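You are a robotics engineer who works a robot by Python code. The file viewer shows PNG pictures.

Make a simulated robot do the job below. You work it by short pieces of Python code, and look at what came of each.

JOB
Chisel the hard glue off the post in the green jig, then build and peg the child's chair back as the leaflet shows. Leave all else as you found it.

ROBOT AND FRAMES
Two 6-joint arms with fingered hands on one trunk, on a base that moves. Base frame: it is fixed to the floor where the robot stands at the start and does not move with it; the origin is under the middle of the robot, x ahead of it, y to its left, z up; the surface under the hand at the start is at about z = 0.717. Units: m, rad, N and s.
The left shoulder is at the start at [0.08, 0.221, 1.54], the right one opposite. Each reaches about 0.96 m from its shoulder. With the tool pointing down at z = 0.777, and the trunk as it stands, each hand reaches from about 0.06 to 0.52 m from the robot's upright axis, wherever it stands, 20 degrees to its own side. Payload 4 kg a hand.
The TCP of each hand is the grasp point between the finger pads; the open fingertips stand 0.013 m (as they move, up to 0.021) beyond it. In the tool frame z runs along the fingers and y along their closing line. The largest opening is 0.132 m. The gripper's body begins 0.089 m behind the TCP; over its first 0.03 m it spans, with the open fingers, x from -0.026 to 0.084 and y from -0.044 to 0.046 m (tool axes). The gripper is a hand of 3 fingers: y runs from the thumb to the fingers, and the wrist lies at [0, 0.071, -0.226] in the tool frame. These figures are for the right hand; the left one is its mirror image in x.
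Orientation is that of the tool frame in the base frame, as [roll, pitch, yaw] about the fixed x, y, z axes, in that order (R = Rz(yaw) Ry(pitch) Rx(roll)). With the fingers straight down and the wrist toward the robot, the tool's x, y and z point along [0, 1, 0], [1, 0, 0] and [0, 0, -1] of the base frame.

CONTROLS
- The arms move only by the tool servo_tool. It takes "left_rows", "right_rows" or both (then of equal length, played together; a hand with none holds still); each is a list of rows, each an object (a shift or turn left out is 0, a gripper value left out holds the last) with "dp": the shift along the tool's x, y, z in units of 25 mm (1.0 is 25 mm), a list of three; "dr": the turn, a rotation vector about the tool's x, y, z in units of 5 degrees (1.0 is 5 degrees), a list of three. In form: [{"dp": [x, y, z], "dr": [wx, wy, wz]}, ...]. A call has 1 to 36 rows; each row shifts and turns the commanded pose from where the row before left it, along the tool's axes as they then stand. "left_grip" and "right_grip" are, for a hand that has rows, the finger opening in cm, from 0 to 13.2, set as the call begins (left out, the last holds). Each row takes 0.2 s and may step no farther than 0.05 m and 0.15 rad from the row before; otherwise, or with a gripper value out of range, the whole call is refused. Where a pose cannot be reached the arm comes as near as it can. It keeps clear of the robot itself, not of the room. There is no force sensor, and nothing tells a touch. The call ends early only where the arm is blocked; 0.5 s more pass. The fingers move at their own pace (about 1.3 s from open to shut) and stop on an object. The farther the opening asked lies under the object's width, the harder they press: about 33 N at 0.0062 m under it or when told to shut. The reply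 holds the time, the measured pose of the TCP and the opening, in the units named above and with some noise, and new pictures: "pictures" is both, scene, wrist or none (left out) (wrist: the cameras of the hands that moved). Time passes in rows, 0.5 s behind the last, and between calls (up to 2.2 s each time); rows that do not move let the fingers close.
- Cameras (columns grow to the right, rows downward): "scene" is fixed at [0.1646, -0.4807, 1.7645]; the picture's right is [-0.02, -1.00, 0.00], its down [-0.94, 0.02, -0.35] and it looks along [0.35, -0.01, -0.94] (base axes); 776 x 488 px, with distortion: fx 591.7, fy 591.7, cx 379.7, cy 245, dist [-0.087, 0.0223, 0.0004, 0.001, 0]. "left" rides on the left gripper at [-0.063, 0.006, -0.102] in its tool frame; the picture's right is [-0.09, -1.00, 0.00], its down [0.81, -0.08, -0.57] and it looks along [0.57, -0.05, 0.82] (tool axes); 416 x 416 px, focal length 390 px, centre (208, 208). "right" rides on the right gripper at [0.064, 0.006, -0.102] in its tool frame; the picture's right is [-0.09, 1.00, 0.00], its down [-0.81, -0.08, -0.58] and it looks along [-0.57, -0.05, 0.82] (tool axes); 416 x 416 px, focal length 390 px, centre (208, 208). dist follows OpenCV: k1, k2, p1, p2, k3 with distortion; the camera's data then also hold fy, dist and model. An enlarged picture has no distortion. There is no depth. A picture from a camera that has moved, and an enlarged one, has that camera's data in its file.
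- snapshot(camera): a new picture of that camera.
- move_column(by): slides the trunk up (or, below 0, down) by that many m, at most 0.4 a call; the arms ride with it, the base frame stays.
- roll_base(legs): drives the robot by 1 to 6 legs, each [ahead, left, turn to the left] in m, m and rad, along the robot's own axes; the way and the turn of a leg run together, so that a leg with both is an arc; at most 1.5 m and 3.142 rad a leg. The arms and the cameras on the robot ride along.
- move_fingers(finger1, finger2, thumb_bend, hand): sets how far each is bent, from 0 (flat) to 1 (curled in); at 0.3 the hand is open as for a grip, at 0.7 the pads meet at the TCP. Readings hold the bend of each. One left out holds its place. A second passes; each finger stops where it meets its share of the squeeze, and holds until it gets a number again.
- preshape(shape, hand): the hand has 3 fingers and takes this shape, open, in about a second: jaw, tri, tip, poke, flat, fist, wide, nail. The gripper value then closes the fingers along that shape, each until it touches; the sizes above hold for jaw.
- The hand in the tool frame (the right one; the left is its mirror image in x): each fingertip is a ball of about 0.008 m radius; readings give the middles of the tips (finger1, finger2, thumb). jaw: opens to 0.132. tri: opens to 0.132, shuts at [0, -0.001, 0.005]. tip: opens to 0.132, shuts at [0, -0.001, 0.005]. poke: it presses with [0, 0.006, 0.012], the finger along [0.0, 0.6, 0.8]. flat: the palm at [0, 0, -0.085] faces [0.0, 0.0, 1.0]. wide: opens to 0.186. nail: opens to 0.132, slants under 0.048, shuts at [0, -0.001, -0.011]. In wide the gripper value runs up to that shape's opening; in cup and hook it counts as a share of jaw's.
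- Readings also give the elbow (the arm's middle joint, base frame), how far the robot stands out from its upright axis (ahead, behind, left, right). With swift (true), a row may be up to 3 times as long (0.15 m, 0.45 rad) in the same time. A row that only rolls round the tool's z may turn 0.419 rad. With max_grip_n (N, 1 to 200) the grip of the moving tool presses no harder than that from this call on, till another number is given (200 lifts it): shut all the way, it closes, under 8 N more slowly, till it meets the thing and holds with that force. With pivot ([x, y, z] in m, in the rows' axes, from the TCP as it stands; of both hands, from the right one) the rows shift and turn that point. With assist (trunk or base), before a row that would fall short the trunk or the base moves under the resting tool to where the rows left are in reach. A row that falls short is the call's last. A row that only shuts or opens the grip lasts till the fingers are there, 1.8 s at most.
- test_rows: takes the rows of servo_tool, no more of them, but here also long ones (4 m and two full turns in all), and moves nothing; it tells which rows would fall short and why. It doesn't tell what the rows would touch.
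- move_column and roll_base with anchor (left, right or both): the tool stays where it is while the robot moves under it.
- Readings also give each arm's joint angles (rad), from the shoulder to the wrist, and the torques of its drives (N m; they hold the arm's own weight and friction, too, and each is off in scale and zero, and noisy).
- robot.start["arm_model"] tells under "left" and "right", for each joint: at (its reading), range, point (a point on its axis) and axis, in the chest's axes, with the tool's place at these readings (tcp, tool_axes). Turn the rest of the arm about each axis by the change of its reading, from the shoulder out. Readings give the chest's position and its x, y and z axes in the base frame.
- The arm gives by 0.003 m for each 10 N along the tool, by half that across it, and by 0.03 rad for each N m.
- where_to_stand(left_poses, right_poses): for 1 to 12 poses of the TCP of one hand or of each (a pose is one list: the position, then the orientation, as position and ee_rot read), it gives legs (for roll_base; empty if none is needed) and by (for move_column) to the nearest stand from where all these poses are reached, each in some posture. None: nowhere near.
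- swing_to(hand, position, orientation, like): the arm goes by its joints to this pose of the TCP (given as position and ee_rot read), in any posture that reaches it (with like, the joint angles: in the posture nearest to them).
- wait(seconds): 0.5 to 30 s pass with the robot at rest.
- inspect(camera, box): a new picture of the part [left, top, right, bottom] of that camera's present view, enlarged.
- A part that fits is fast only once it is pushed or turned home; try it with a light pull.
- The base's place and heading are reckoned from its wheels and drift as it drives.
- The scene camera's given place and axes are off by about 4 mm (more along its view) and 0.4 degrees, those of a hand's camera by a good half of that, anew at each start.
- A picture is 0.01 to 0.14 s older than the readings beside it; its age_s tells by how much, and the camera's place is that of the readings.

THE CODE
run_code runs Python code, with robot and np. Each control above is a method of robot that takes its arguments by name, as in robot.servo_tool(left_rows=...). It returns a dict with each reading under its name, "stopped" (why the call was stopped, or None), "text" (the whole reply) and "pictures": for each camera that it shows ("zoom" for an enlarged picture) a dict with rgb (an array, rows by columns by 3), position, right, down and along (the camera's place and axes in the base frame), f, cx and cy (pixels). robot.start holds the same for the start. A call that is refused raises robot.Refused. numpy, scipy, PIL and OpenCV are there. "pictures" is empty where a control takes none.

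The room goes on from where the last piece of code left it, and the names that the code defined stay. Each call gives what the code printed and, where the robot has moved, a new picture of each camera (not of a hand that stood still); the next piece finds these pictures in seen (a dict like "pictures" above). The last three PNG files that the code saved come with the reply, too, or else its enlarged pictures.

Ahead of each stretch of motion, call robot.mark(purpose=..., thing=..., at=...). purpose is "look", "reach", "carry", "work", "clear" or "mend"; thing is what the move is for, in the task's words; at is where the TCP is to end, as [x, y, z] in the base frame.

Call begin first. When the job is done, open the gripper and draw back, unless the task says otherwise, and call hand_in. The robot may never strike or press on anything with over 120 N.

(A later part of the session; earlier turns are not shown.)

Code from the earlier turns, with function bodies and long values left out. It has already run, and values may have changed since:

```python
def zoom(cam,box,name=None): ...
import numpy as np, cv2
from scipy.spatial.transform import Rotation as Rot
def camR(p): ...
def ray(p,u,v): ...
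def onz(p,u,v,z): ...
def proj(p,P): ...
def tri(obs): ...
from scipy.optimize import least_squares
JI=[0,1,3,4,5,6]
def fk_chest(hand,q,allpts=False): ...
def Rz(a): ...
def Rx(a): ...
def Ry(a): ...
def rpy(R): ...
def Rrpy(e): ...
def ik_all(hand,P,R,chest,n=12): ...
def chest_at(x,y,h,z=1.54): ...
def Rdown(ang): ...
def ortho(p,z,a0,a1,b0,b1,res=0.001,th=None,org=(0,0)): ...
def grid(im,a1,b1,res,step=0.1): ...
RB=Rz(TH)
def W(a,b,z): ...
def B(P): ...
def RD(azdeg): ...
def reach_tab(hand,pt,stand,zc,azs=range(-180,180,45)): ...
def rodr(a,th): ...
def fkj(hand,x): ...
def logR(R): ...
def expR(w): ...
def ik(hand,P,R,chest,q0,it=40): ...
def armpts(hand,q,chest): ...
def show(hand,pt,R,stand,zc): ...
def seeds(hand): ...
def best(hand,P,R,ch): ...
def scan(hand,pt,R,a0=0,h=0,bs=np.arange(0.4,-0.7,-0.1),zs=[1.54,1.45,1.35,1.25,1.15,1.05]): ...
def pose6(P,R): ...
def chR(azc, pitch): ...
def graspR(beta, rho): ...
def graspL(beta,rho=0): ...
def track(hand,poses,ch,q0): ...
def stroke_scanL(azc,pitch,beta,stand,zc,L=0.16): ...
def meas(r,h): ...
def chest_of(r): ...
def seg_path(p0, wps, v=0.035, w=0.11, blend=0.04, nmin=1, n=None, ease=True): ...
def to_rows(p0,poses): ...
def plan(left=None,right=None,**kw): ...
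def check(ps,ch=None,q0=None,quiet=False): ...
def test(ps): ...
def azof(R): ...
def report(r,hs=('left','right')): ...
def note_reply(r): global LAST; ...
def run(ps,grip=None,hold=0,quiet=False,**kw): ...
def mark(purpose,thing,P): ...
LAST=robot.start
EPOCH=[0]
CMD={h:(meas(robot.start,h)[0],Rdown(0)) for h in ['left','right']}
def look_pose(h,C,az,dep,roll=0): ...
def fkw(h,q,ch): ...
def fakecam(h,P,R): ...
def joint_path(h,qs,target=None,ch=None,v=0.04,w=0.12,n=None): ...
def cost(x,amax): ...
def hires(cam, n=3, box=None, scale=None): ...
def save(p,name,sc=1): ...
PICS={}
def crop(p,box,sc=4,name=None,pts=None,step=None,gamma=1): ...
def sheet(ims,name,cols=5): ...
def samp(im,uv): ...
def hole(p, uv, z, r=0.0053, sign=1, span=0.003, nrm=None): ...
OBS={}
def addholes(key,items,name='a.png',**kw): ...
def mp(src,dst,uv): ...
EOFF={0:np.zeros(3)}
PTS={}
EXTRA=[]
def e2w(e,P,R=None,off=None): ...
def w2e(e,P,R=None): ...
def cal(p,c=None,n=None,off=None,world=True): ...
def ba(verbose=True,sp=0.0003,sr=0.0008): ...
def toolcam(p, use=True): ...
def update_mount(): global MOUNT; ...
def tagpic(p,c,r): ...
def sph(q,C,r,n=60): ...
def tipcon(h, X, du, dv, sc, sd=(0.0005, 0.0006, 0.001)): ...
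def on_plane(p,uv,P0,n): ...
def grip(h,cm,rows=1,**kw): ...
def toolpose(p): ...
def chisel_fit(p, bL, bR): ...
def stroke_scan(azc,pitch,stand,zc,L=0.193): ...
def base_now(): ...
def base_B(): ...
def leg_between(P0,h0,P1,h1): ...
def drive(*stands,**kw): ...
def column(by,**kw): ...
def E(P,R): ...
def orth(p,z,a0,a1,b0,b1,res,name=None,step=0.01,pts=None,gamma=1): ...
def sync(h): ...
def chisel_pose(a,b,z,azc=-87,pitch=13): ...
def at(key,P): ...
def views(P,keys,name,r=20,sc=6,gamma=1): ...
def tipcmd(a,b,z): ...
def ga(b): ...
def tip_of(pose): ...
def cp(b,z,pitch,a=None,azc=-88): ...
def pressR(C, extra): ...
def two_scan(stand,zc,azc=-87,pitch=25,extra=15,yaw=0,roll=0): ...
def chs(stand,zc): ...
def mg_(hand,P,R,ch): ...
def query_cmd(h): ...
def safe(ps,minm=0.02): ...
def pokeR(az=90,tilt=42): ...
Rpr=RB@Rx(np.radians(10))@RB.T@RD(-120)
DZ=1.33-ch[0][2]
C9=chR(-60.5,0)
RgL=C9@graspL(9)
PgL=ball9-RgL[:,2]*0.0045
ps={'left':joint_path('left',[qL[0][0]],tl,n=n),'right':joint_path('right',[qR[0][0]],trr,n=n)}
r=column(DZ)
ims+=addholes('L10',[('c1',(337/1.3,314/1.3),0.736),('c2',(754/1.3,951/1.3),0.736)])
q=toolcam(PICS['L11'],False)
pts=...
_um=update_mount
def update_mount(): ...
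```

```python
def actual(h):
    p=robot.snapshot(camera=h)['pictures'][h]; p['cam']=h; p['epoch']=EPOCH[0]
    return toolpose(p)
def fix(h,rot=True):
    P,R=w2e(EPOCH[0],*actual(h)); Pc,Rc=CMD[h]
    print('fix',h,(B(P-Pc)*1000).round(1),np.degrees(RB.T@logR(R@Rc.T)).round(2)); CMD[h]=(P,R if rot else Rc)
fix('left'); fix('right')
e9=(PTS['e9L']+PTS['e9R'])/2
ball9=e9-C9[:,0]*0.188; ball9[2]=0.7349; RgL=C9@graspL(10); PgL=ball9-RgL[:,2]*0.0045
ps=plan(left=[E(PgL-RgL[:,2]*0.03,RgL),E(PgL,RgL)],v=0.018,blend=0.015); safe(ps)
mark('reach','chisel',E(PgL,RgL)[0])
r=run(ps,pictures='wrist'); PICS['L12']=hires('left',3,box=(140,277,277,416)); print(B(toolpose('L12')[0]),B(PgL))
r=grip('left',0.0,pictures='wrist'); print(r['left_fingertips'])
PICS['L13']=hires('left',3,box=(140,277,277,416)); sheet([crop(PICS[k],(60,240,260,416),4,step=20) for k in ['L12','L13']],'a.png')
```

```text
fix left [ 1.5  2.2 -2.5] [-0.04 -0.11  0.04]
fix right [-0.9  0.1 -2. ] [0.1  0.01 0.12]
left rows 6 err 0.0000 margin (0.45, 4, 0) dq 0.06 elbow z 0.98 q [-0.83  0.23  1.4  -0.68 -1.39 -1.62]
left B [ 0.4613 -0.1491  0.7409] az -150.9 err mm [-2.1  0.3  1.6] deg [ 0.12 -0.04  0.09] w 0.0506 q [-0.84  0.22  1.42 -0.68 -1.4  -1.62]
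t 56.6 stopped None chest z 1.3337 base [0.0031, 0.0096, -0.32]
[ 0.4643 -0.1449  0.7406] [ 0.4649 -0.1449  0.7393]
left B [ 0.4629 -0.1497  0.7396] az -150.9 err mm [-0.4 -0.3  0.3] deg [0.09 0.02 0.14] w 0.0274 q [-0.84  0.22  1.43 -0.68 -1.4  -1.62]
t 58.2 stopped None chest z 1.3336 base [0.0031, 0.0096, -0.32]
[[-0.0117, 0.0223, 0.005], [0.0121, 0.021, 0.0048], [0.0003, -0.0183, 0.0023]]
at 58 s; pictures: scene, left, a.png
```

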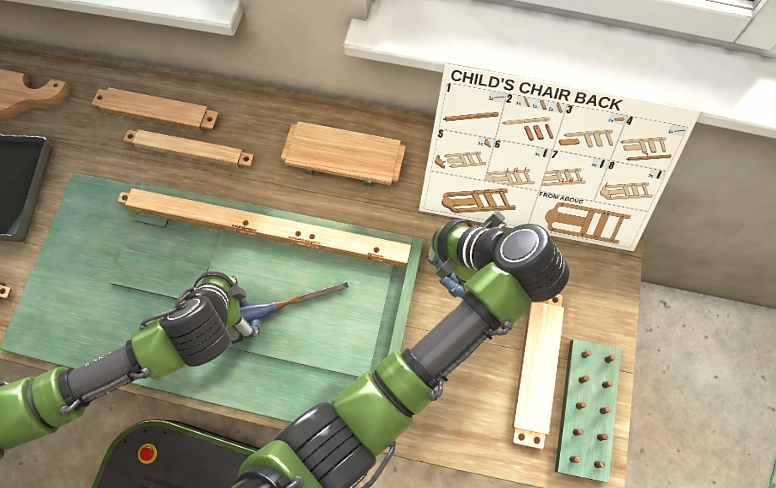

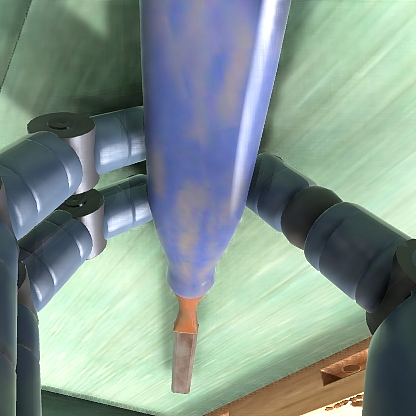

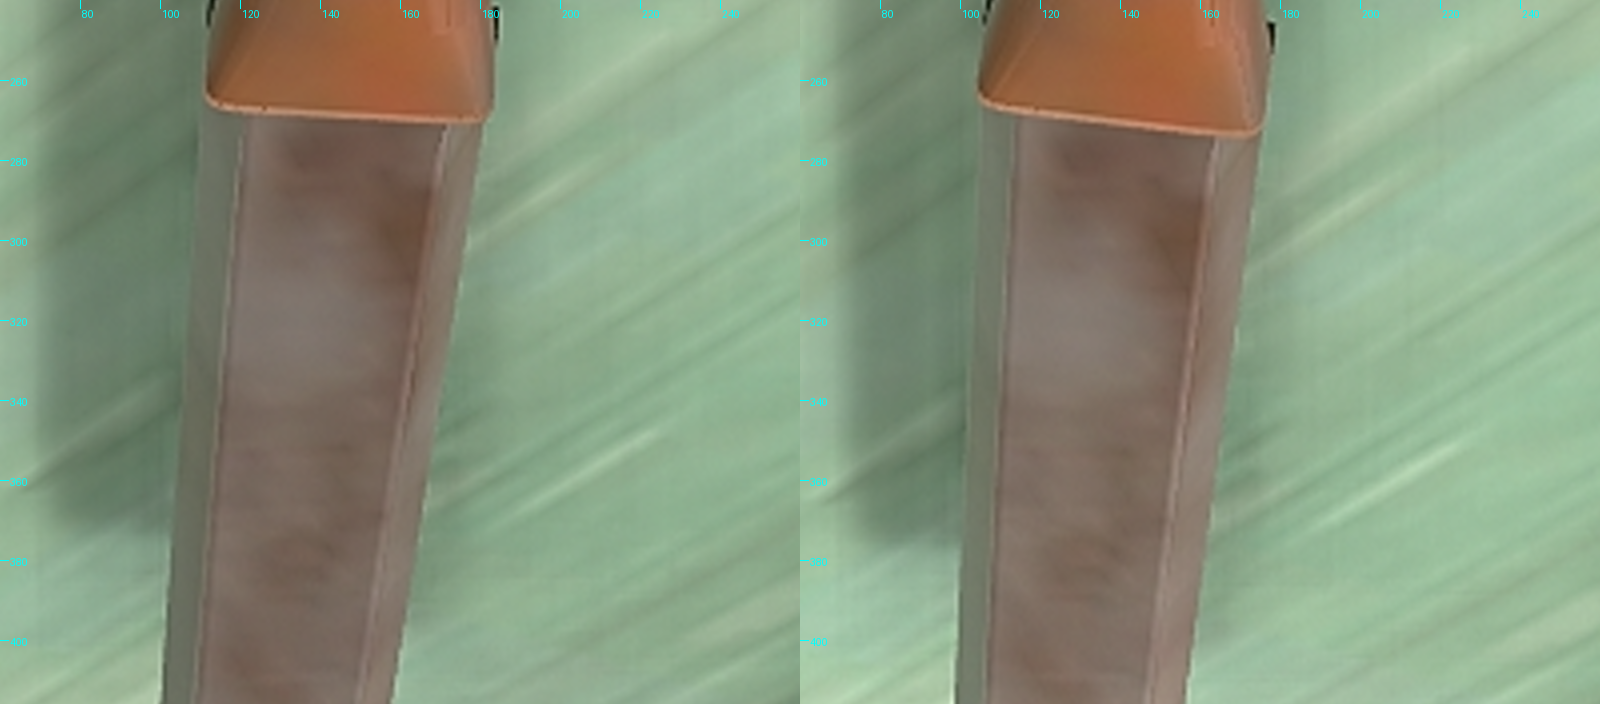

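```python
sheet([crop(PICS[k],(80,400,180,470),7,step=10) for k in ['L12','L13']],'a.png')
```

```text
at 58 s; pictures: a.png
```

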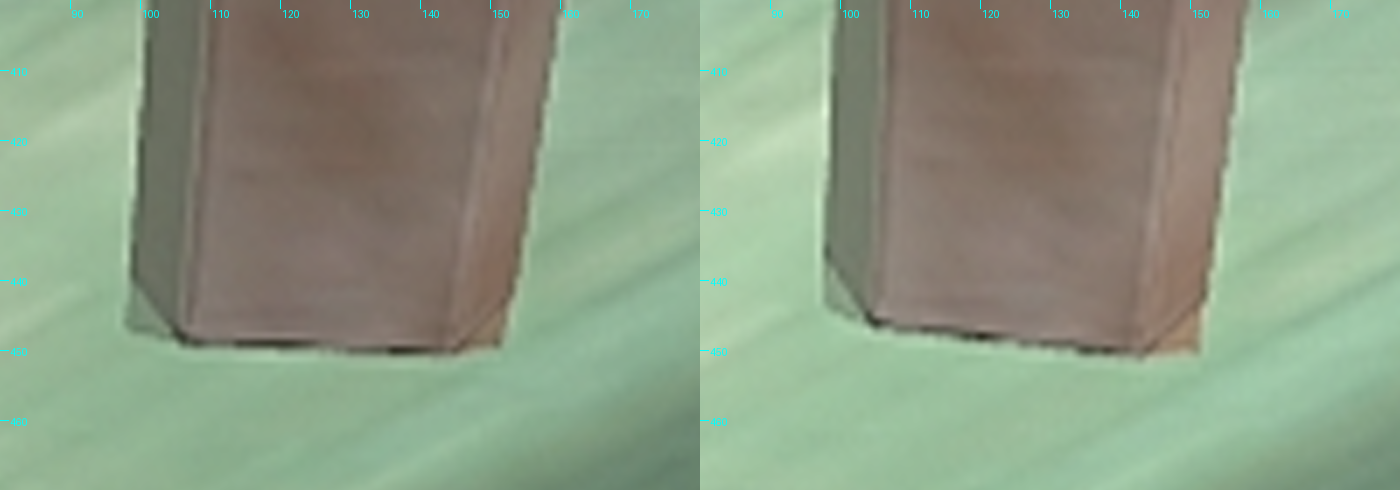

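```python
for n,uv in dict(e9L=(151.3,449.5),e9R=(98,447),b9L=(144.5,450.5),b9R=(106,449)).items(): OBS[('L12',n)]=np.array(uv)
ba(False)
P12,R12=toolpose('L12'); CHL={n:R12.T@(PTS[n]-P12) for n in ['e9L','e9R','b9L','b9R']}; C_in=R12.T@C9
def chisel_fitL(p,obs):
    tc=toolcam(p); c=np.array([0,0,0.005])
    def T(x,X): return (X-c)@expR(x).T+c
    s=least_squares(lambda x:np.concatenate([proj(tc,T(x,CHL[n]))-uv for n,uv in obs.items()]),[0,0,0],x_scale=.01)
    return T(s.x,(CHL['e9L']+CHL['e9R'])/2),expR(s.x)@C_in,np.degrees(s.x),s.fun
ETL,CL,x,f=chisel_fitL(PICS['L13'],dict(e9L=(151.3,450.5),e9R=(97.7,443.5),b9L=(143.5,450.8),b9R=(104.5,446.5))); print(ETL,x,f.round(1))
AZC,PIT=-85,25
def Lpose(a,b,z,azc=None,pitch=None):
    C=chR(AZC if azc is None else azc,PIT if pitch is None else pitch); R=C@CL.T; return E(W(a,b,z)-R@ETL,R)
TB=np.array([0,-0.009,0.004])
def Rpose(a,b,z,up,back=0.05,azc=None,pitch=None):
    C=chR(AZC if azc is None else azc,PIT if pitch is None else pitch); X=W(a,b,z)-C[:,0]*back+C[:,2]*0.0125+np.array([0,0,up]); return E(X-Rpr@TB,Rpr)
P,R=CMD['left']
ps=plan(left=[(P+[0,0,0.05],R),Lpose(0.60,-0.09,0.80,-80,18),Lpose(0.618,-0.057,0.757)],right=[Rpose(0.618,-0.13,0.757,0.09),Rpose(0.618,-0.057,0.757,0.02)],v=0.03,blend=0.03)
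n=len(ps['left']); safe(ps)
for a,b in zip(ps['left'],ps['right']): print(B(a[0]).round(3),B(a[0]+a[1]@ETL).round(3),B(b[0]).round(3))
```

```text
cost 31.3
left [0.6  2.59 1.61] [-0.001  0.154 -0.143] +- [0.5  0.57 0.58] [0.079 0.103 0.07 ]
right [-0.09 -0.04 -0.26] [ 0.079  0.078 -0.036] +- [0.37 0.51 0.59] [0.087 0.068 0.058]
scene [2.41 3.86 0.13] [ 0.004 -0.042 -0.119] +- [1.73 2.17 1.21] [0.118 0.089 0.045]
epoch 1 [0.29 3.19] -0.667 +- [0.61 1.04] 0.086
epoch 2 [0.4 0.5] 0.49 +- [0.72 0.85] 0.06
S1post max res mm 0.91 pTN
[ 0.1855 -0.0003  0.0372] [ 4.2446 -0.0802  0.75  ] [-0.7 -0.1  0.5  0.2 -0.4  0.   0.6 -0.1]
left rows 18 err 0.0000 margin (0.2, 5, 17) dq 0.08 elbow z 0.97 q [-0.29  0.32  1.57 -0.48 -1.41 -2.8 ]
right rows 18 err 0.0000 margin (0.14, 4, 0) dq 0.07 elbow z 1.00 q [-0.25  0.39  1.36  0.7  -1.25  2.25]
[ 0.463 -0.149  0.749] [ 0.555 -0.315  0.745] [ 0.567 -0.455  0.872]
[ 0.463 -0.149  0.767] [ 0.555 -0.315  0.763] [ 0.569 -0.432  0.873]
[ 0.466 -0.144  0.785] [ 0.557 -0.31   0.779] [ 0.573 -0.404  0.873]
[ 0.472 -0.131  0.795] [ 0.56  -0.298  0.786] [ 0.576 -0.376  0.874]
[ 0.481 -0.112  0.801] [ 0.564 -0.281  0.787] [ 0.58  -0.348  0.875]
[ 0.49  -0.093  0.808] [ 0.568 -0.264  0.788] [ 0.583 -0.32   0.876]
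[ 0.498 -0.073  0.814] [ 0.571 -0.246  0.789] [ 0.586 -0.292  0.877]
[ 0.507 -0.054  0.82 ] [ 0.575 -0.229  0.79 ] [ 0.59  -0.264  0.877]
[ 0.516 -0.035  0.826] [ 0.579 -0.21   0.791] [ 0.593 -0.236  0.878]
[ 0.525 -0.016  0.832] [ 0.582 -0.192  0.793] [ 0.596 -0.208  0.879]
[0.534 0.003 0.838] [ 0.586 -0.174  0.794] [ 0.6  -0.18  0.88]
[0.542 0.022 0.844] [ 0.589 -0.155  0.795] [ 0.603 -0.152  0.881]
[0.551 0.041 0.85 ] [ 0.592 -0.136  0.797] [ 0.606 -0.124  0.881]
[0.56  0.06  0.857] [ 0.595 -0.117  0.798] [ 0.608 -0.099  0.873]
[0.57  0.077 0.859] [ 0.6   -0.098  0.795] [ 0.609 -0.078  0.856]
[0.584 0.091 0.854] [ 0.607 -0.082  0.782] [ 0.609 -0.057  0.837]
[0.597 0.101 0.846] [ 0.613 -0.07   0.766] [ 0.609 -0.04   0.821]
[0.604 0.106 0.841] [ 0.617 -0.063  0.757] [ 0.609 -0.031  0.812]
at 58 s; pictures: none, as the robot has not moved
```

```python
Rpr=RB@Rx(np.radians(16))@RB.T@RD(-120)
ch=chest_of(LAST); print([mg_('right',*Rpose(0.618,b,0.749,0),ch) for b in [-0.06,-0.2,-0.375]],[mg_('left',*Lpose(0.618,b,0.749),ch) for b in [-0.06,-0.2,-0.375]])
mark('carry','chisel',Lpose(0.618,-0.057,0.757)[0])
r=robot.move_fingers(thumb_bend=0.68,hand='right'); note_reply(r); print(r['right_fingertips'],r['right_bend'])
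TB=np.array(r['right_fingertips'][2]); TB[0]=0
P,R=CMD['left']
ps=plan(left=[(P+[0,0,0.05],R),Lpose(0.60,-0.09,0.80,-80,18),Lpose(0.618,-0.057,0.757)],right=[Rpose(0.618,-0.15,0.757,0.09),Rpose(0.618,-0.057,0.757,0.015)],v=0.03,blend=0.03); safe(ps); test(ps)
```

```text
['0.83(+2.1)', '0.62(+2.0)', '0.42(+1.7)'] ['0.21(-2.8)', '0.47(-2.5)', '    --    ']
[[0.0126, 0.0112, -0.0227], [-0.0119, 0.0108, -0.023], [0.0, 0.0228, -0.0155]] [0.76, 0.77, 0.87]
left rows 19 err 0.0000 margin (0.2, 5, 18) dq 0.08 elbow z 0.97 q [-0.29  0.32  1.57 -0.48 -1.41 -2.8 ]
right rows 19 err 0.0000 margin (0.14, 4, 0) dq 0.07 elbow z 1.00 q [-0.27  0.44  1.2   0.83 -1.14  2.18]
every row is in reach
left fingertips at the last pose, as now bent (base frame): [[0.592, -0.023, 0.84], [0.59, -0.046, 0.834], [0.629, -0.04, 0.837]]
right fingertips at the last pose, as now bent (base frame): [[0.607, -0.168, 0.811], [0.59, -0.152, 0.814], [0.591, -0.166, 0.803]]
at 59 s; pictures: scene
```

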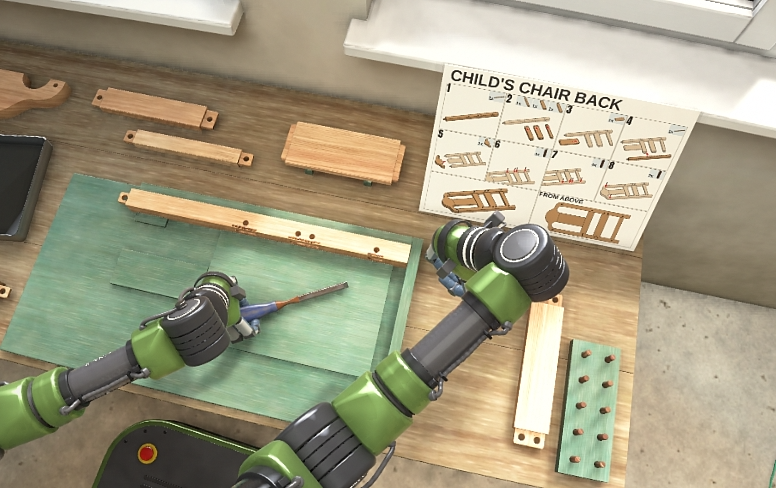

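```python
r=robot.preshape(shape='jaw',hand='right'); note_reply(r); print(r['right_fingertips'],r['right_bend'],r['right_width'])
ch=chest_of(LAST)
for dz in [0,-0.02,-0.04]:
  for azc in [-85,-90]:
    c2=(ch[0]+[0,0,dz],ch[1]); print(dz,azc,[mg_('right',*Rpose(0.618,b,0.749,0,azc=azc),c2) for b in [-0.06,-0.375]],[mg_('left',*Lpose(0.618,b,0.749,azc),c2) for b in [-0.06,-0.3,-0.33,-0.35,-0.375]])
```

```text
[[0.012, 0.0679, 0.006], [-0.0119, 0.0695, 0.0057], [0.0001, -0.0706, 0.0057]] [0.33, 0.33, 0.3] 0.1296
0 -85 ['0.89(+2.1)', '0.50(+1.7)'] ['0.21(-2.8)', '0.64(-2.3)', '0.67(-2.3)', '0.49(-2.2)', '    --    ']
0 -90 ['0.89(+2.1)', '0.50(+1.7)'] ['0.13(-2.9)', '0.59(-2.4)', '0.64(-2.3)', '0.44(-2.3)', '    --    ']
-0.02 -85 ['0.84(+2.2)', '0.46(+1.7)'] ['0.19(-2.8)', '0.59(-2.4)', '0.63(-2.3)', '0.60(-2.2)', '0.25(-2.1)']
-0.02 -90 ['0.84(+2.2)', '0.47(+1.7)'] ['0.10(-2.9)', '0.55(-2.5)', '0.63(-2.4)', '0.57(-2.3)', '    --    ']
-0.04 -85 ['0.79(+2.2)', '0.42(+1.8)'] ['0.16(-2.8)', '0.55(-2.4)', '0.58(-2.3)', '0.62(-2.3)', '0.44(-2.2)']
-0.04 -90 ['0.79(+2.2)', '0.43(+1.8)'] ['0.08(-2.9)', '0.52(-2.5)', '0.59(-2.4)', '0.64(-2.4)', '0.39(-2.3)']
at 60 s; pictures: scene, right
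```

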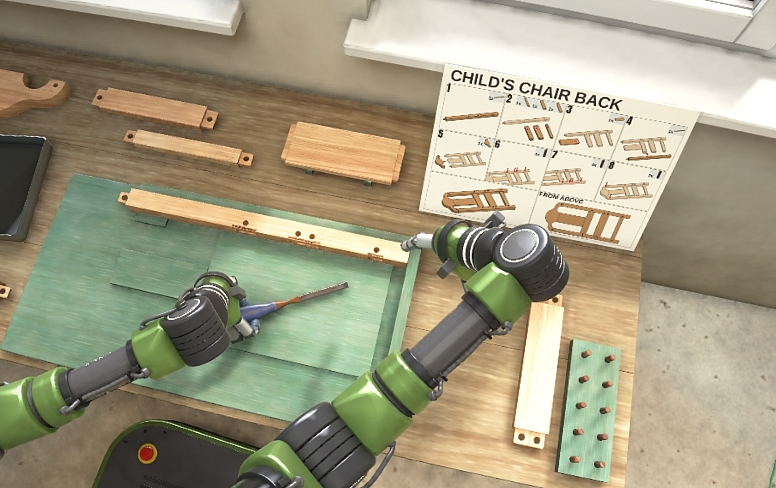

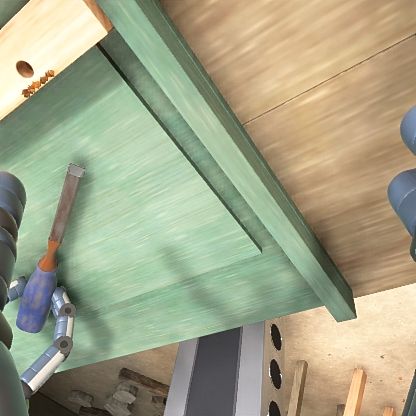

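```python
TB=np.array([0,-0.009,0.004])
def up(p,dz): return (p[0]+np.array([0,0,dz]),p[1])
P,R=CMD['left']
ps=plan(left=[(P+[0,0,0.05],R),Lpose(0.60,-0.09,0.81,-80,18),Lpose(0.618,-0.057,0.790)],right=[Rpose(0.618,-0.15,0.757,0.10),Rpose(0.618,-0.057,0.790,0.015)],v=0.03,blend=0.03); safe(ps)
mark('carry','chisel',Lpose(0.618,-0.057,0.757)[0])
r=run(ps,grip={'right':0.0},pictures='none'); print(r['right_fingertips'],r['right_bend'])
r=column(-0.03)
PICS['L14']=hires('left',3,box=(140,277,277,416)); PICS['R14']=hires('right',3); save(PICS['L14'],'a.png',2); save(PICS['R14'],'b.png')
TQ0={h:np.array(r[h+'_joint torques']) for h in CMD}; print(TQ0)
```

```text
left rows 17 err 0.0000 margin (0.16, 5, 16) dq 0.09 elbow z 0.97 q [-0.29  0.35  1.64 -0.47 -1.49 -2.84]
right rows 17 err 0.0000 margin (0.14, 4, 0) dq 0.06 elbow z 1.00 q [-0.21  0.38  1.42  0.81 -1.28  2.26]
left B [0.6021 0.1086 0.8732] az -173.6 err mm [-1.6  2.6 -1.2] deg [ 0.22 -0.23  0.06] w 0.0272 q [-0.3   0.33  1.67 -0.48 -1.49 -2.85]
right B [ 0.6085 -0.0311  0.8378] az -121.3 err mm [-0.9  0.4 -1.4] deg [-0.21 -0.16  0.07] w 0.0003 q [-0.22  0.36  1.44  0.8  -1.29  2.27]
t 65.3 stopped None chest z 1.3331 base [0.0031, 0.0096, -0.32]
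[[0.0119, 0.0061, 0.0066], [-0.0128, 0.0062, 0.0053], [0.0009, -0.0063, 0.0056]] [0.71, 0.7, 0.7]
left B [0.6009 0.108  0.8441] az -173.6 err mm [-2.8  2.  -0.7] deg [ 0.22 -0.23  0.06] w 0.0271 q [-0.3   0.33  1.67 -0.48 -1.5  -2.85]
right B [ 0.6089 -0.0309  0.8071] az -121.3 err mm [-0.5  0.6 -2.5] deg [-0.21 -0.16  0.07] w 0.0003 q [-0.22  0.37  1.44  0.8  -1.29  2.27]
t 66.6 stopped None chest z 1.3035 base [0.0031, 0.0096, -0.32]
{'left': array([ 0.64, 14.15, -0.52, 10.46, -0.33,  1.17, -0.28]), 'right': array([-0.23, 16.79,  0.24,  7.73,  0.65,  0.39,  0.07])}
at 67 s; pictures: scene, right, left, a.png, b.png
```

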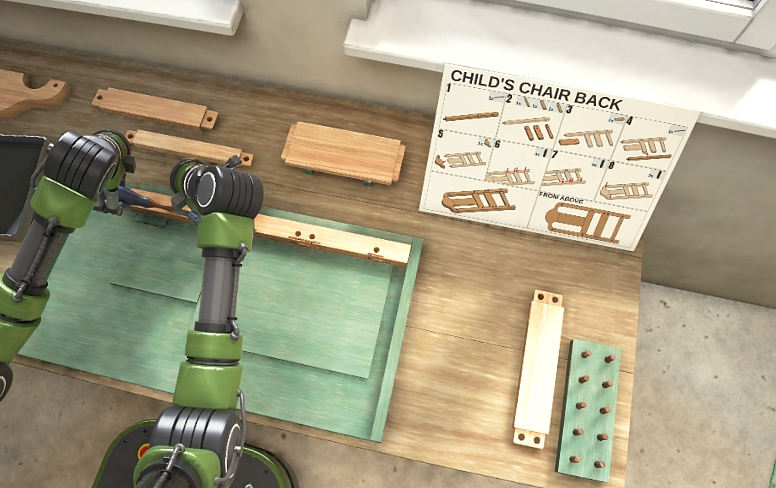

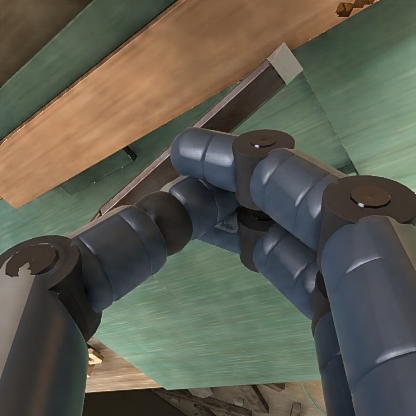

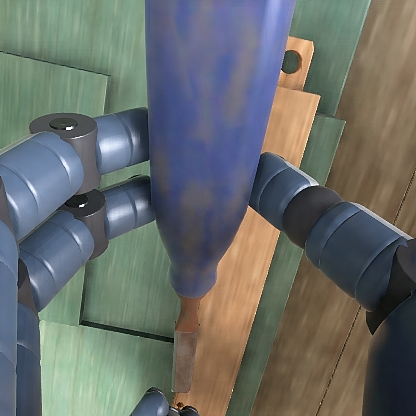

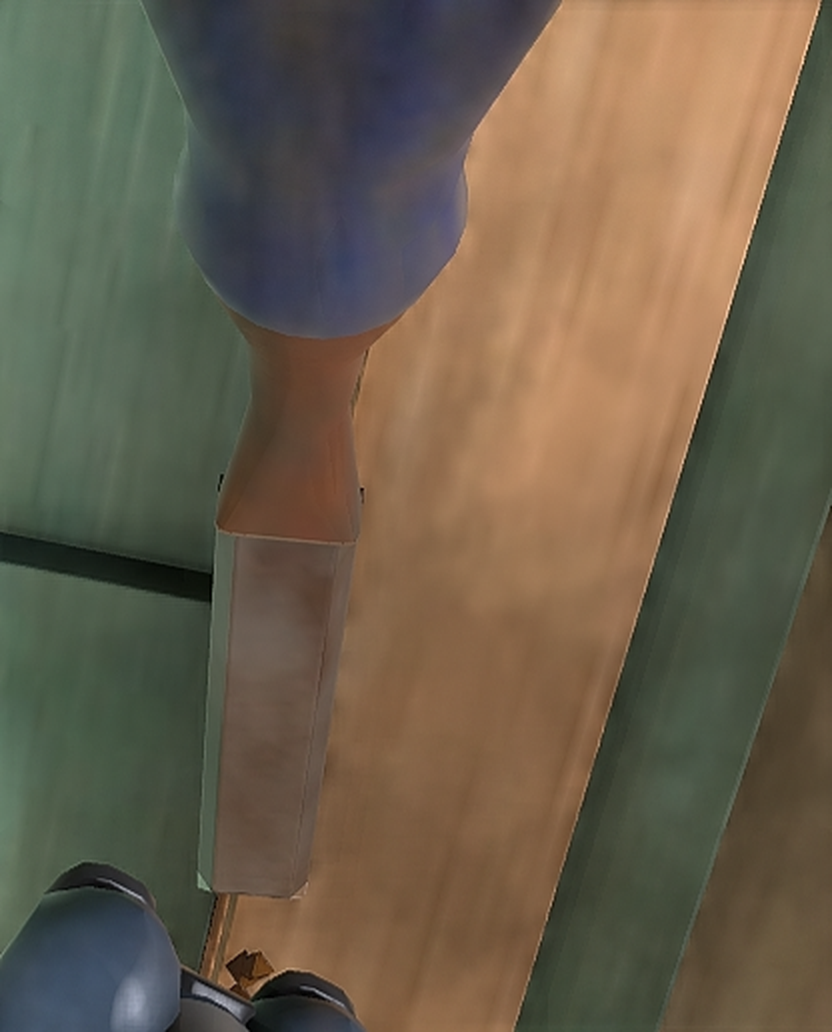

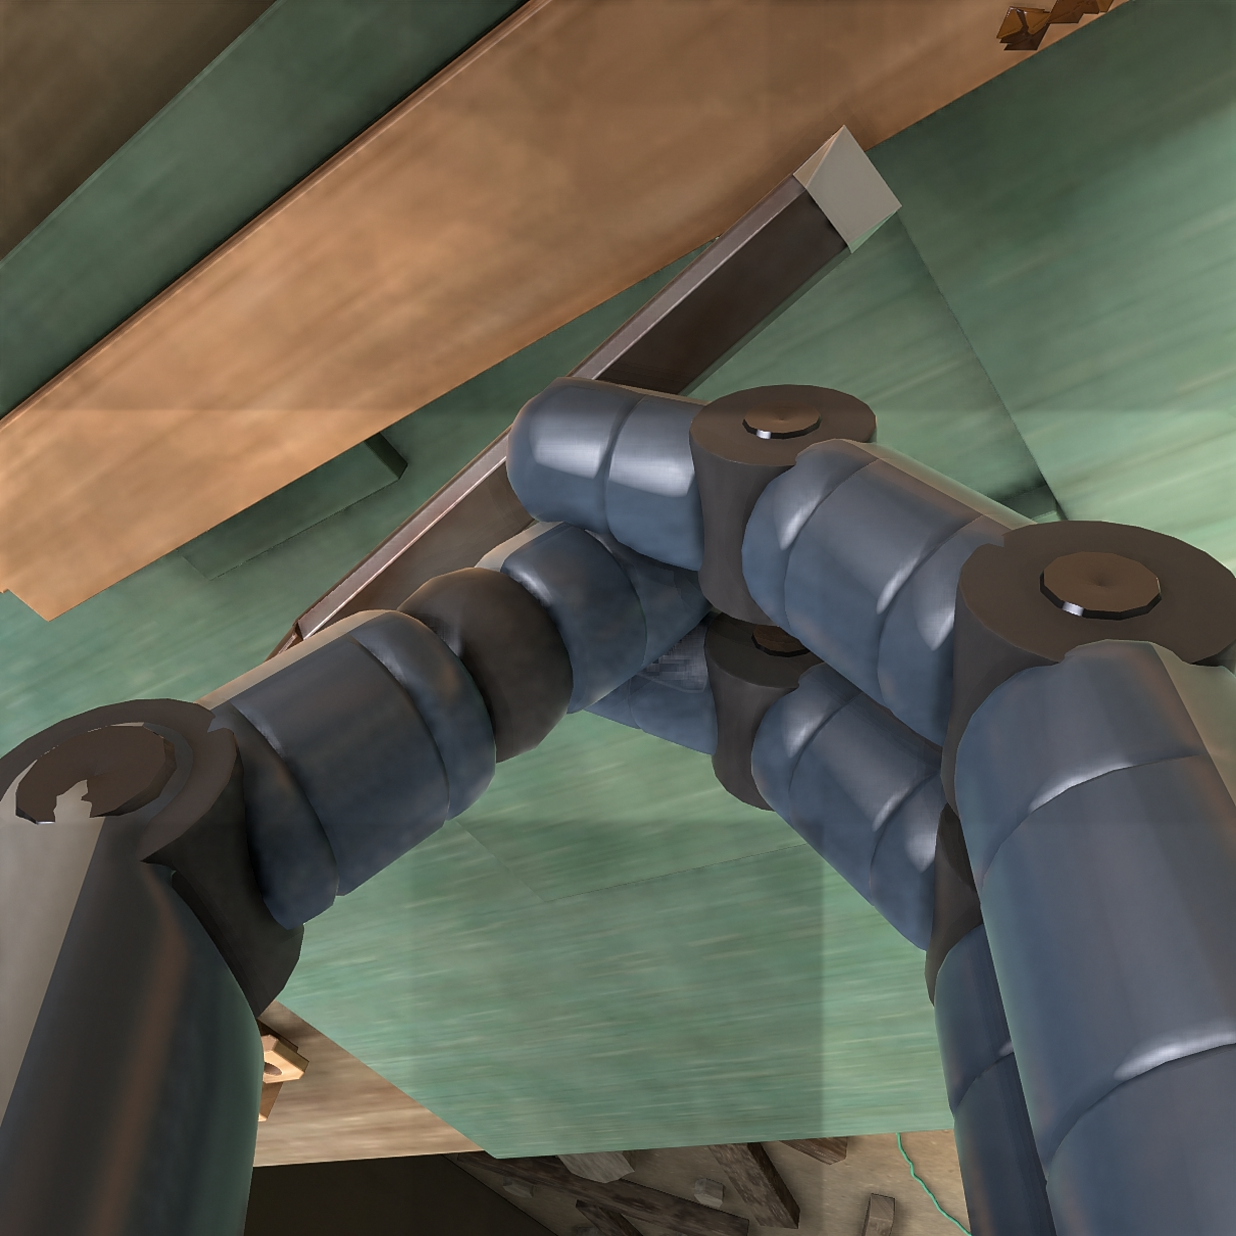

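```python
eL=tri([(cal('L14'),306.5/2,897/2),(cal('R14'),844,125)]); eR=tri([(cal('L14'),197/2,886/2),(cal('R14'),901,205.5)]); print(B(eL[0]),eL[1],B(eR[0]),eR[1])
ET14,C14,x,f=chisel_fitL(PICS['L14'],dict(e9L=(306.5/2,897/2),e9R=(197/2,886/2),b9L=(291/2,897.5/2),b9R=(212/2,891.5/2))); print(ET14,x,f.round(1))
Pl,Rl=toolpose('L14'); tip=Pl+Rl@ET14; Cw=Rl@C14; print(B(tip),np.degrees(Rot.from_matrix(RB.T@Cw).as_euler('ZYX')))
Pr,Rr=toolpose('R14'); tips=np.array([[0.012,0.0061,0.0058],[-0.012,0.0061,0.0058],[0,-0.0063,0.0052]])
for t in tips: print((Cw.T@(Pr+Rr@t-tip)*1000).round(1))
R14c=cal('R14'); print('near edge',[B(onz(R14c,*uv,0.7492)) for uv in [(1130,0),(866,152),(600,303),(48,620)]],'glue',B(onz(R14c,997,38,0.7494)))
```

```text
[ 0.6229 -0.0527  0.7599] [0.0008071810506802084, 0.0008071810506804678] [ 0.611  -0.054   0.7599] [0.0009441827836418209, 0.0009441827836417869]
[ 0.1854 -0.0006  0.0375] [ 2.6094 -0.1709  0.3823] [-1.2 -0.3  1.   0.1 -0.6  0.2  0.8 -0. ]
[ 0.6163 -0.0562  0.7575] [-84.861   25.2226  -1.4117]
[-39.3   3.2  28.5]
[-52.7 -16.4  25.2]
[-56.1   0.5  26.1]
near edge [array([ 0.6165, -0.0828,  0.7492]), array([ 0.6163, -0.0506,  0.7492]), array([ 0.6163, -0.008 ,  0.7492]), array([0.6157, 0.1455, 0.7492])] glue [ 0.6204 -0.0694  0.7494]
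at 67 s; pictures: none, as the robot has not moved
```

```python
PICS['L14f']=hires('left',3)
names=['p1t','pLF','fenL','padFL']
ims=[]
for n in names:
    u,v=at('L14f',PTS[n]); ims.append(crop(PICS['L14f'],(u-45,v-45,u+45,v+45),4,step=10,pts=[(u,v)]))
sheet(ims,'a.png',4)
for h in ['left','right']:
    p=PICS['L14f' if h=='left' else 'R14']; print(h,B(toolpose(p)[0]),B(e2w(2,p['meas'][0])),B(e2w(2,p['cmd'][0])))
print(LAST['chest axes'],LAST['chest position'])
```

```text
left [0.601  0.1121 0.8425] [0.6004 0.1137 0.8441] [0.6031 0.1117 0.8448]
right [ 0.6107 -0.0232  0.8085] [ 0.6096 -0.0251  0.8071] [ 0.61   -0.0257  0.8096]
[[0.9502, -0.3117, -0.0028], [0.3117, 0.9502, 0.0], [0.0027, -0.0008, 1.0]] [0.0056, 0.004, 1.3035]
at 67 s; pictures: a.png
```

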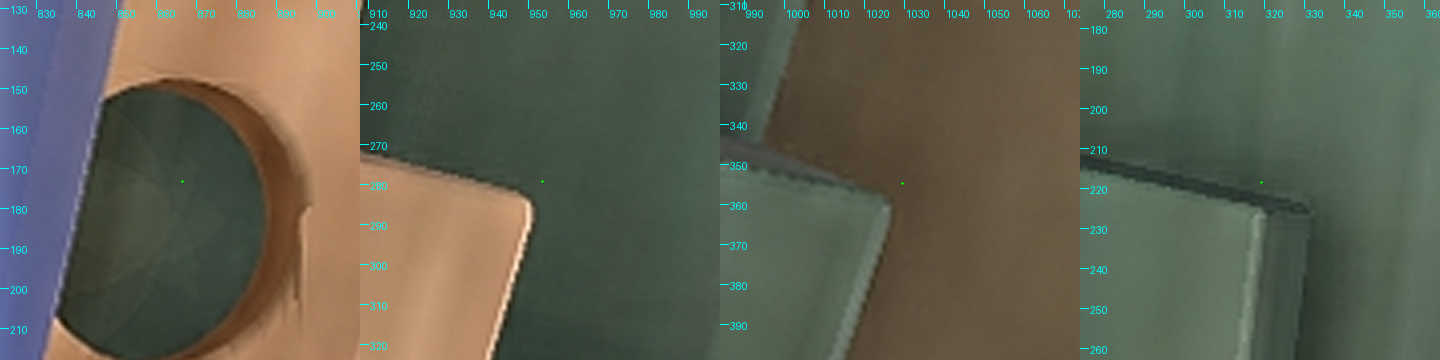

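```python
def shift(pose,da=0,db=0,dz=0): return (pose[0]+Rz(-EOFF[EPOCH[0]][2])@W(da,db,dz),pose[1])
TIP=np.array([0.6165,-0.056,0.758])
d=np.array([0.6182,-0.060,0.7485])-TIP
l1=shift(CMD['left'],*d); r1=shift(CMD['right'],d[0],d[1],d[2]-0.011); r2=shift(r1,0,0,-0.0078)
ps={'left':seg_path(CMD['left'],[l1],n=3,ease=False)+[l1]*4,'right':seg_path(CMD['right'],[r1],n=3,ease=False)+seg_path(r1,[r2],n=4,ease=False)}; safe(ps)
mark('work','hard glue on the post',shift(l1,0,-0.075,0)[0])
r=run(ps,pictures='wrist'); TIP=TIP+d
def force(h,tq0,pt=None):
    q=np.array(LAST[h+'_joint angles']); p,R,J,_=fkj(h,q[JI]); dt=(np.array(LAST[h+'_joint torques'])-tq0)[JI]
    w=1/np.array([.5,1,.7,.25,.25,.15]); F=np.linalg.lstsq((J[:3].T)*w[:,None],-dt*w,rcond=None)[0]
    return B(chest_of(LAST)[1]@F).round(1),dt.round(2)
print(force('right',TQ0['right']),force('left',TQ0['left']),r['right_fingertips'])
PICS['R15']=hires('right',2); save(PICS['R15'],'a.png')
```

```text
left rows 7 err 0.0000 margin (0.16, 5, 0) dq 0.04 elbow z 0.96 q [-0.3   0.35  1.61 -0.48 -1.47 -2.83]
right rows 7 err 0.0000 margin (0.73, 4, 0) dq 0.04 elbow z 0.97 q [-0.2   0.37  1.34  0.83 -1.24  2.19]
left B [0.602  0.1023 0.8321] az -173.6 err mm [-3.4  0.4 -3.2] deg [ 0.1  -0.24  0.06] w 0.0261 q [-0.3   0.33  1.64 -0.48 -1.47 -2.83]
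right B [ 0.611  -0.0367  0.7794] az -121.3 err mm [-0.1 -1.2 -1.9] deg [-0.21 -0.16  0.07] w 0.0003 q [-0.21  0.36  1.37  0.82 -1.24  2.2 ]
t 68.4 stopped None chest z 1.3034 base [0.0031, 0.0096, -0.32]
(array([ 0.4,  0.7, -0.5]), array([ 0.43, -0.23,  0.1 ,  0.01, -0.04,  0.  ])) (array([ 0.7, -0.1, -0.5]), array([-0.08, -0.57,  0.37, -0.01, -0.09, -0.05])) [[0.0118, -0.0019, 0.002], [-0.0122, -0.0022, 0.0023], [0.0007, 0.0024, -0.0011]]
at 68 s; pictures: scene, right, left, a.png
```

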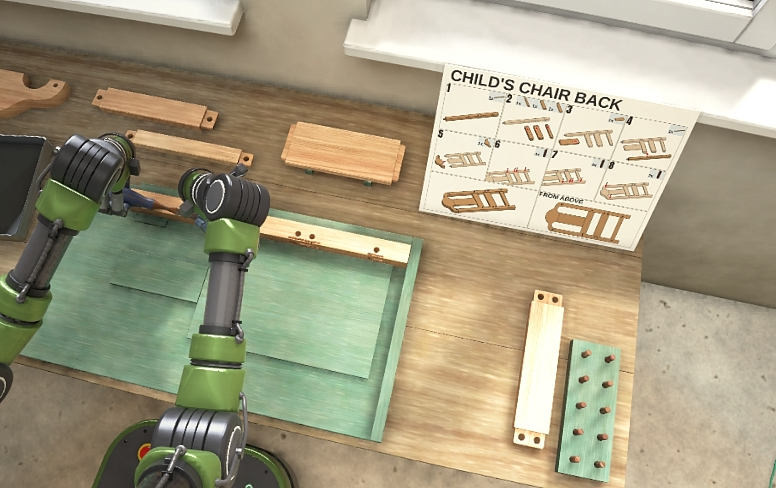

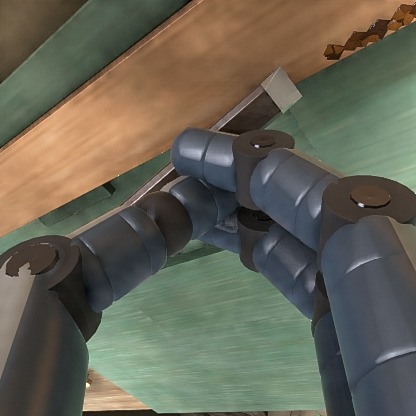

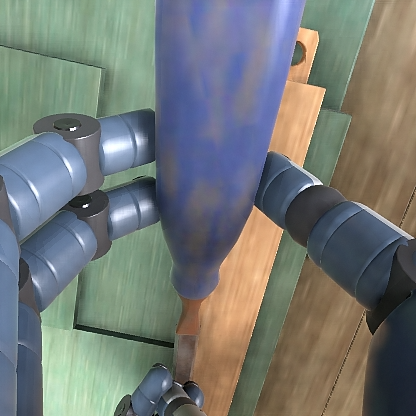

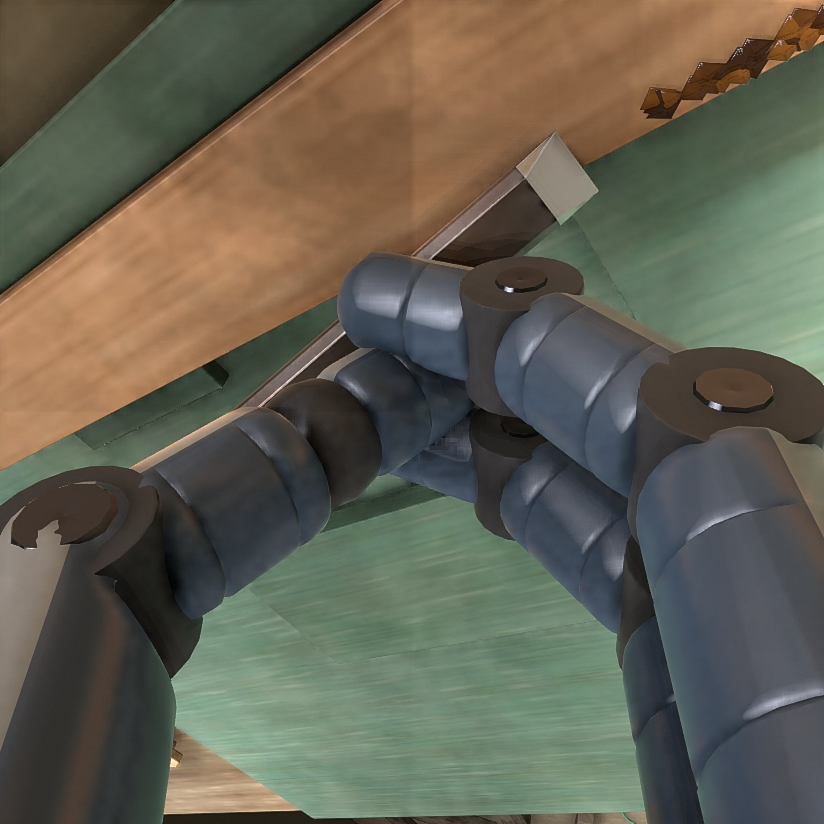

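```python
PICS['L15']=hires('left',3,box=(110,277,247,416)); save(PICS['L15'],'a.png',2)
def relblade(key,uvL,uvR,zt=0.7492):
    c=cal(key); eL=onz(c,*uvL,zt); eR=onz(c,*uvR,zt); tip=(eL+eR)/2; print('edge',B(eL),B(eR))
    Pr,Rr=toolpose(key)
    for t in LAST['right_fingertips']: print((chR(AZC,PIT).T@(Pr+Rr@np.array(t)-tip)*1000).round(1))
relblade('R15',(554,132),(598,189))
c=cal('R15'); print([B(onz(c,*uv,0.7492)) for uv in [(823,45),(586,166),(340,297)]],B(onz(c,640,106,0.7494)))
```

```text
edge [ 0.6227 -0.0577  0.7492] [ 0.6107 -0.0592  0.7492]
[-35.1   7.5  15. ]
[-48.7 -12.   12. ]
[-38.3  -4.1  17.3]
[array([ 0.6151, -0.0947,  0.7492]), array([ 0.6152, -0.0593,  0.7492]), array([ 0.6144, -0.0051,  0.7492])] [ 0.6198 -0.0706  0.7494]
at 68 s; pictures: a.png
```

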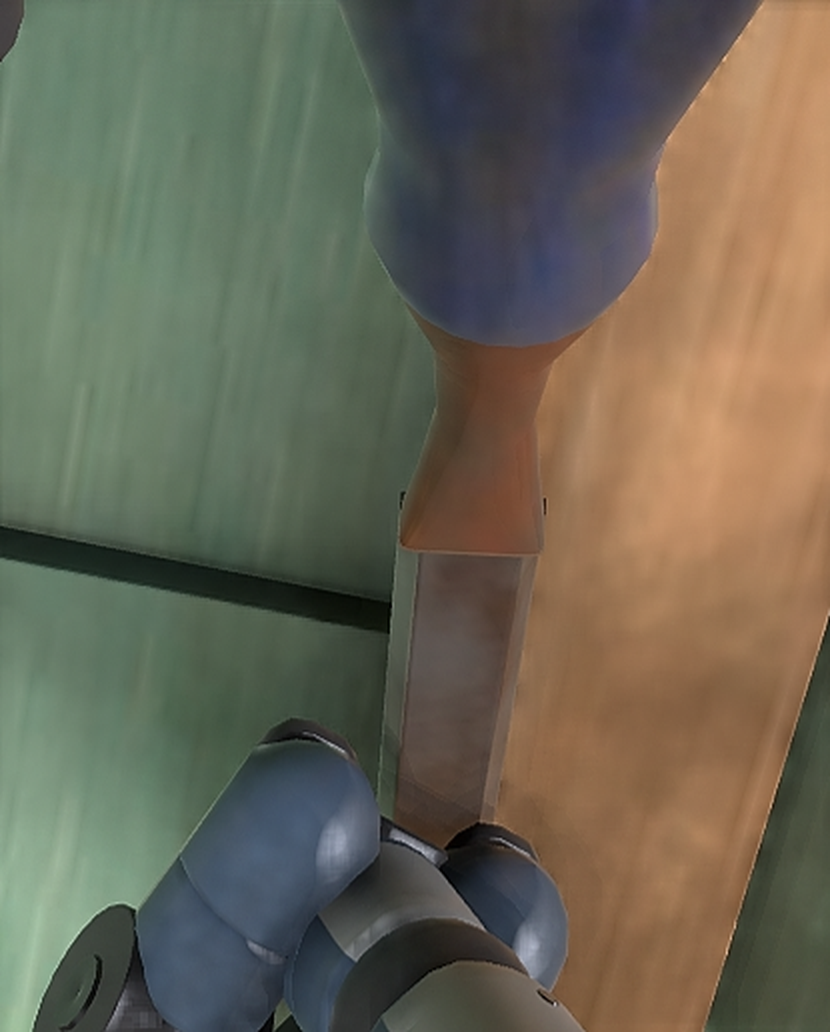

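```python
l1=shift(CMD['left'],0.0015,0,0.0); r1=shift(CMD['right'],0.0015,0.002,-0.009)
ps={'left':seg_path(CMD['left'],[l1],n=4,ease=False),'right':seg_path(CMD['right'],[r1],n=4,ease=False)}; safe(ps)
r=run(ps,pictures='wrist')
print(force('right',TQ0['right']),force('left',TQ0['left']),r['right_fingertips'])
PICS['R16']=hires('right',2); save(PICS['R16'],'a.png')
```

```text
left rows 4 err 0.0000 margin (0.18, 5, 3) dq 0.03 elbow z 0.96 q [-0.3   0.35  1.61 -0.48 -1.47 -2.83]
right rows 4 err 0.0000 margin (0.77, 4, 0) dq 0.03 elbow z 0.97 q [-0.21  0.38  1.31  0.84 -1.22  2.18]
left B [0.6029 0.105  0.8329] az -173.8 err mm [-4.   3.1 -2.4] deg [ 0.12 -0.46 -0.12] w 0.0261 q [-0.3   0.33  1.63 -0.48 -1.47 -2.83]
right B [ 0.6117 -0.0349  0.777 ] az -121.3 err mm [-0.9 -1.3  4.7] deg [-0.2  -0.37  0.12] w 0.0003 q [-0.21  0.37  1.35  0.83 -1.23  2.19]
t 69.5 stopped None chest z 1.3032 base [0.0031, 0.0096, -0.32]
(array([-1.9, -3. , 12.3]), array([-1.41, -5.81, -4.28, -0.92, -0.16, -0.17])) (array([ 1.2,  1.5, -1.8]), array([-0.86,  0.44,  0.76,  0.23, -0.1 ,  0.1 ])) [[0.0118, -0.0019, 0.002], [-0.0123, -0.0005, 0.0021], [-0.0002, 0.0033, -0.0014]]
at 70 s; pictures: scene, right, a.png
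```

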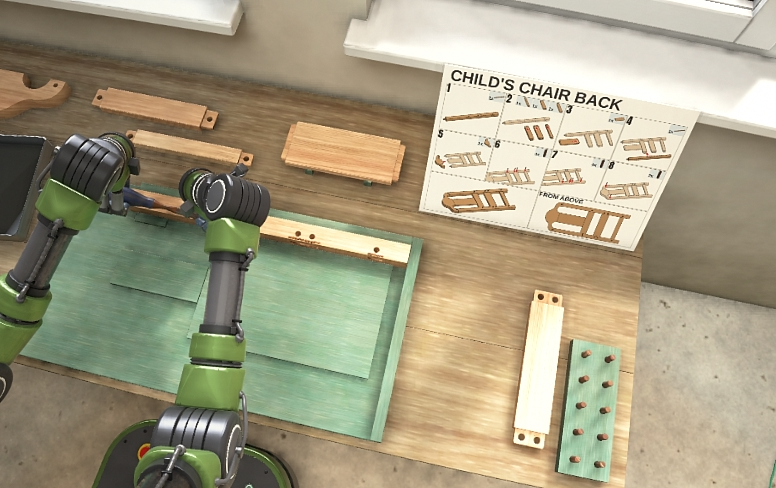

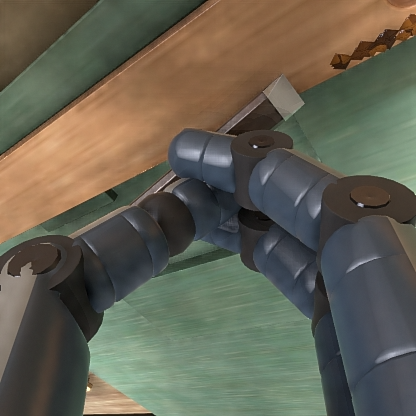

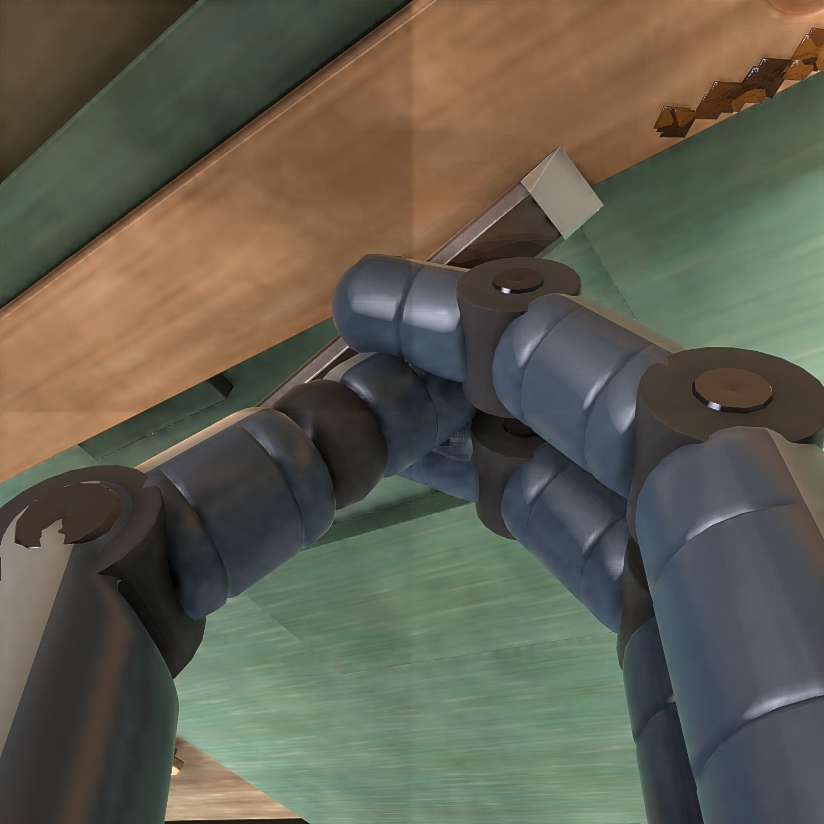

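```python
def both(da=0,db=0,dz=0,dzr=0,v=0.005):
    l1=shift(CMD['left'],da,db,dz); r1=shift(CMD['right'],da,db,dz+dzr); n=max(2,int(np.ceil(abs(db)/v)))
    ps={'left':seg_path(CMD['left'],[l1],n=n,ease=False),'right':seg_path(CMD['right'],[r1],n=n,ease=False)}; safe(ps); return ps
ps=both(0.001,-0.072); mark('work','hard glue on the post',ps['left'][-1][0])
r=run(ps,pictures='wrist')
print(force('right',TQ0['right']),force('left',TQ0['left']),r['right_fingertips'])
PICS['R17']=hires('right',2); save(PICS['R17'],'a.png')
```

```text
left rows 15 err 0.0000 margin (0.18, 5, 0) dq 0.04 elbow z 0.97 q [-0.42  0.43  1.47 -0.53 -1.48 -2.7 ]
right rows 15 err 0.0000 margin (0.68, 4, 14) dq 0.04 elbow z 0.97 q [-0.07  0.37  1.32  0.88 -1.32  2.08]
left B [0.6049 0.0337 0.8348] az -173.6 err mm [-2.4  3.7 -0.5] deg [ 0.36 -0.49  0.1 ] w 0.0261 q [-0.43  0.42  1.51 -0.54 -1.49 -2.7 ]
right B [ 0.6139 -0.1079  0.7752] az -121.1 err mm [ 1.  -2.3  2.9] deg [-0.25 -0.47  0.23] w 0.0003 q [-0.07  0.36  1.35  0.87 -1.33  2.09]
t 73.1 stopped None chest z 1.3031 base [0.0031, 0.0096, -0.32]
(array([ 1.4, -2.4,  8.4]), array([-1.5 , -5.69, -3.18, -0.51, -0.63,  0.1 ])) (array([ 1.3,  6.5, -1.5]), array([-3.42,  2.29,  0.51,  1.32,  0.26,  0.51])) [[0.0119, -0.0043, 0.0014], [-0.0122, -0.0011, 0.0024], [0.0002, 0.004, -0.0008]]
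at 73 s; pictures: scene, right, left, a.png
```

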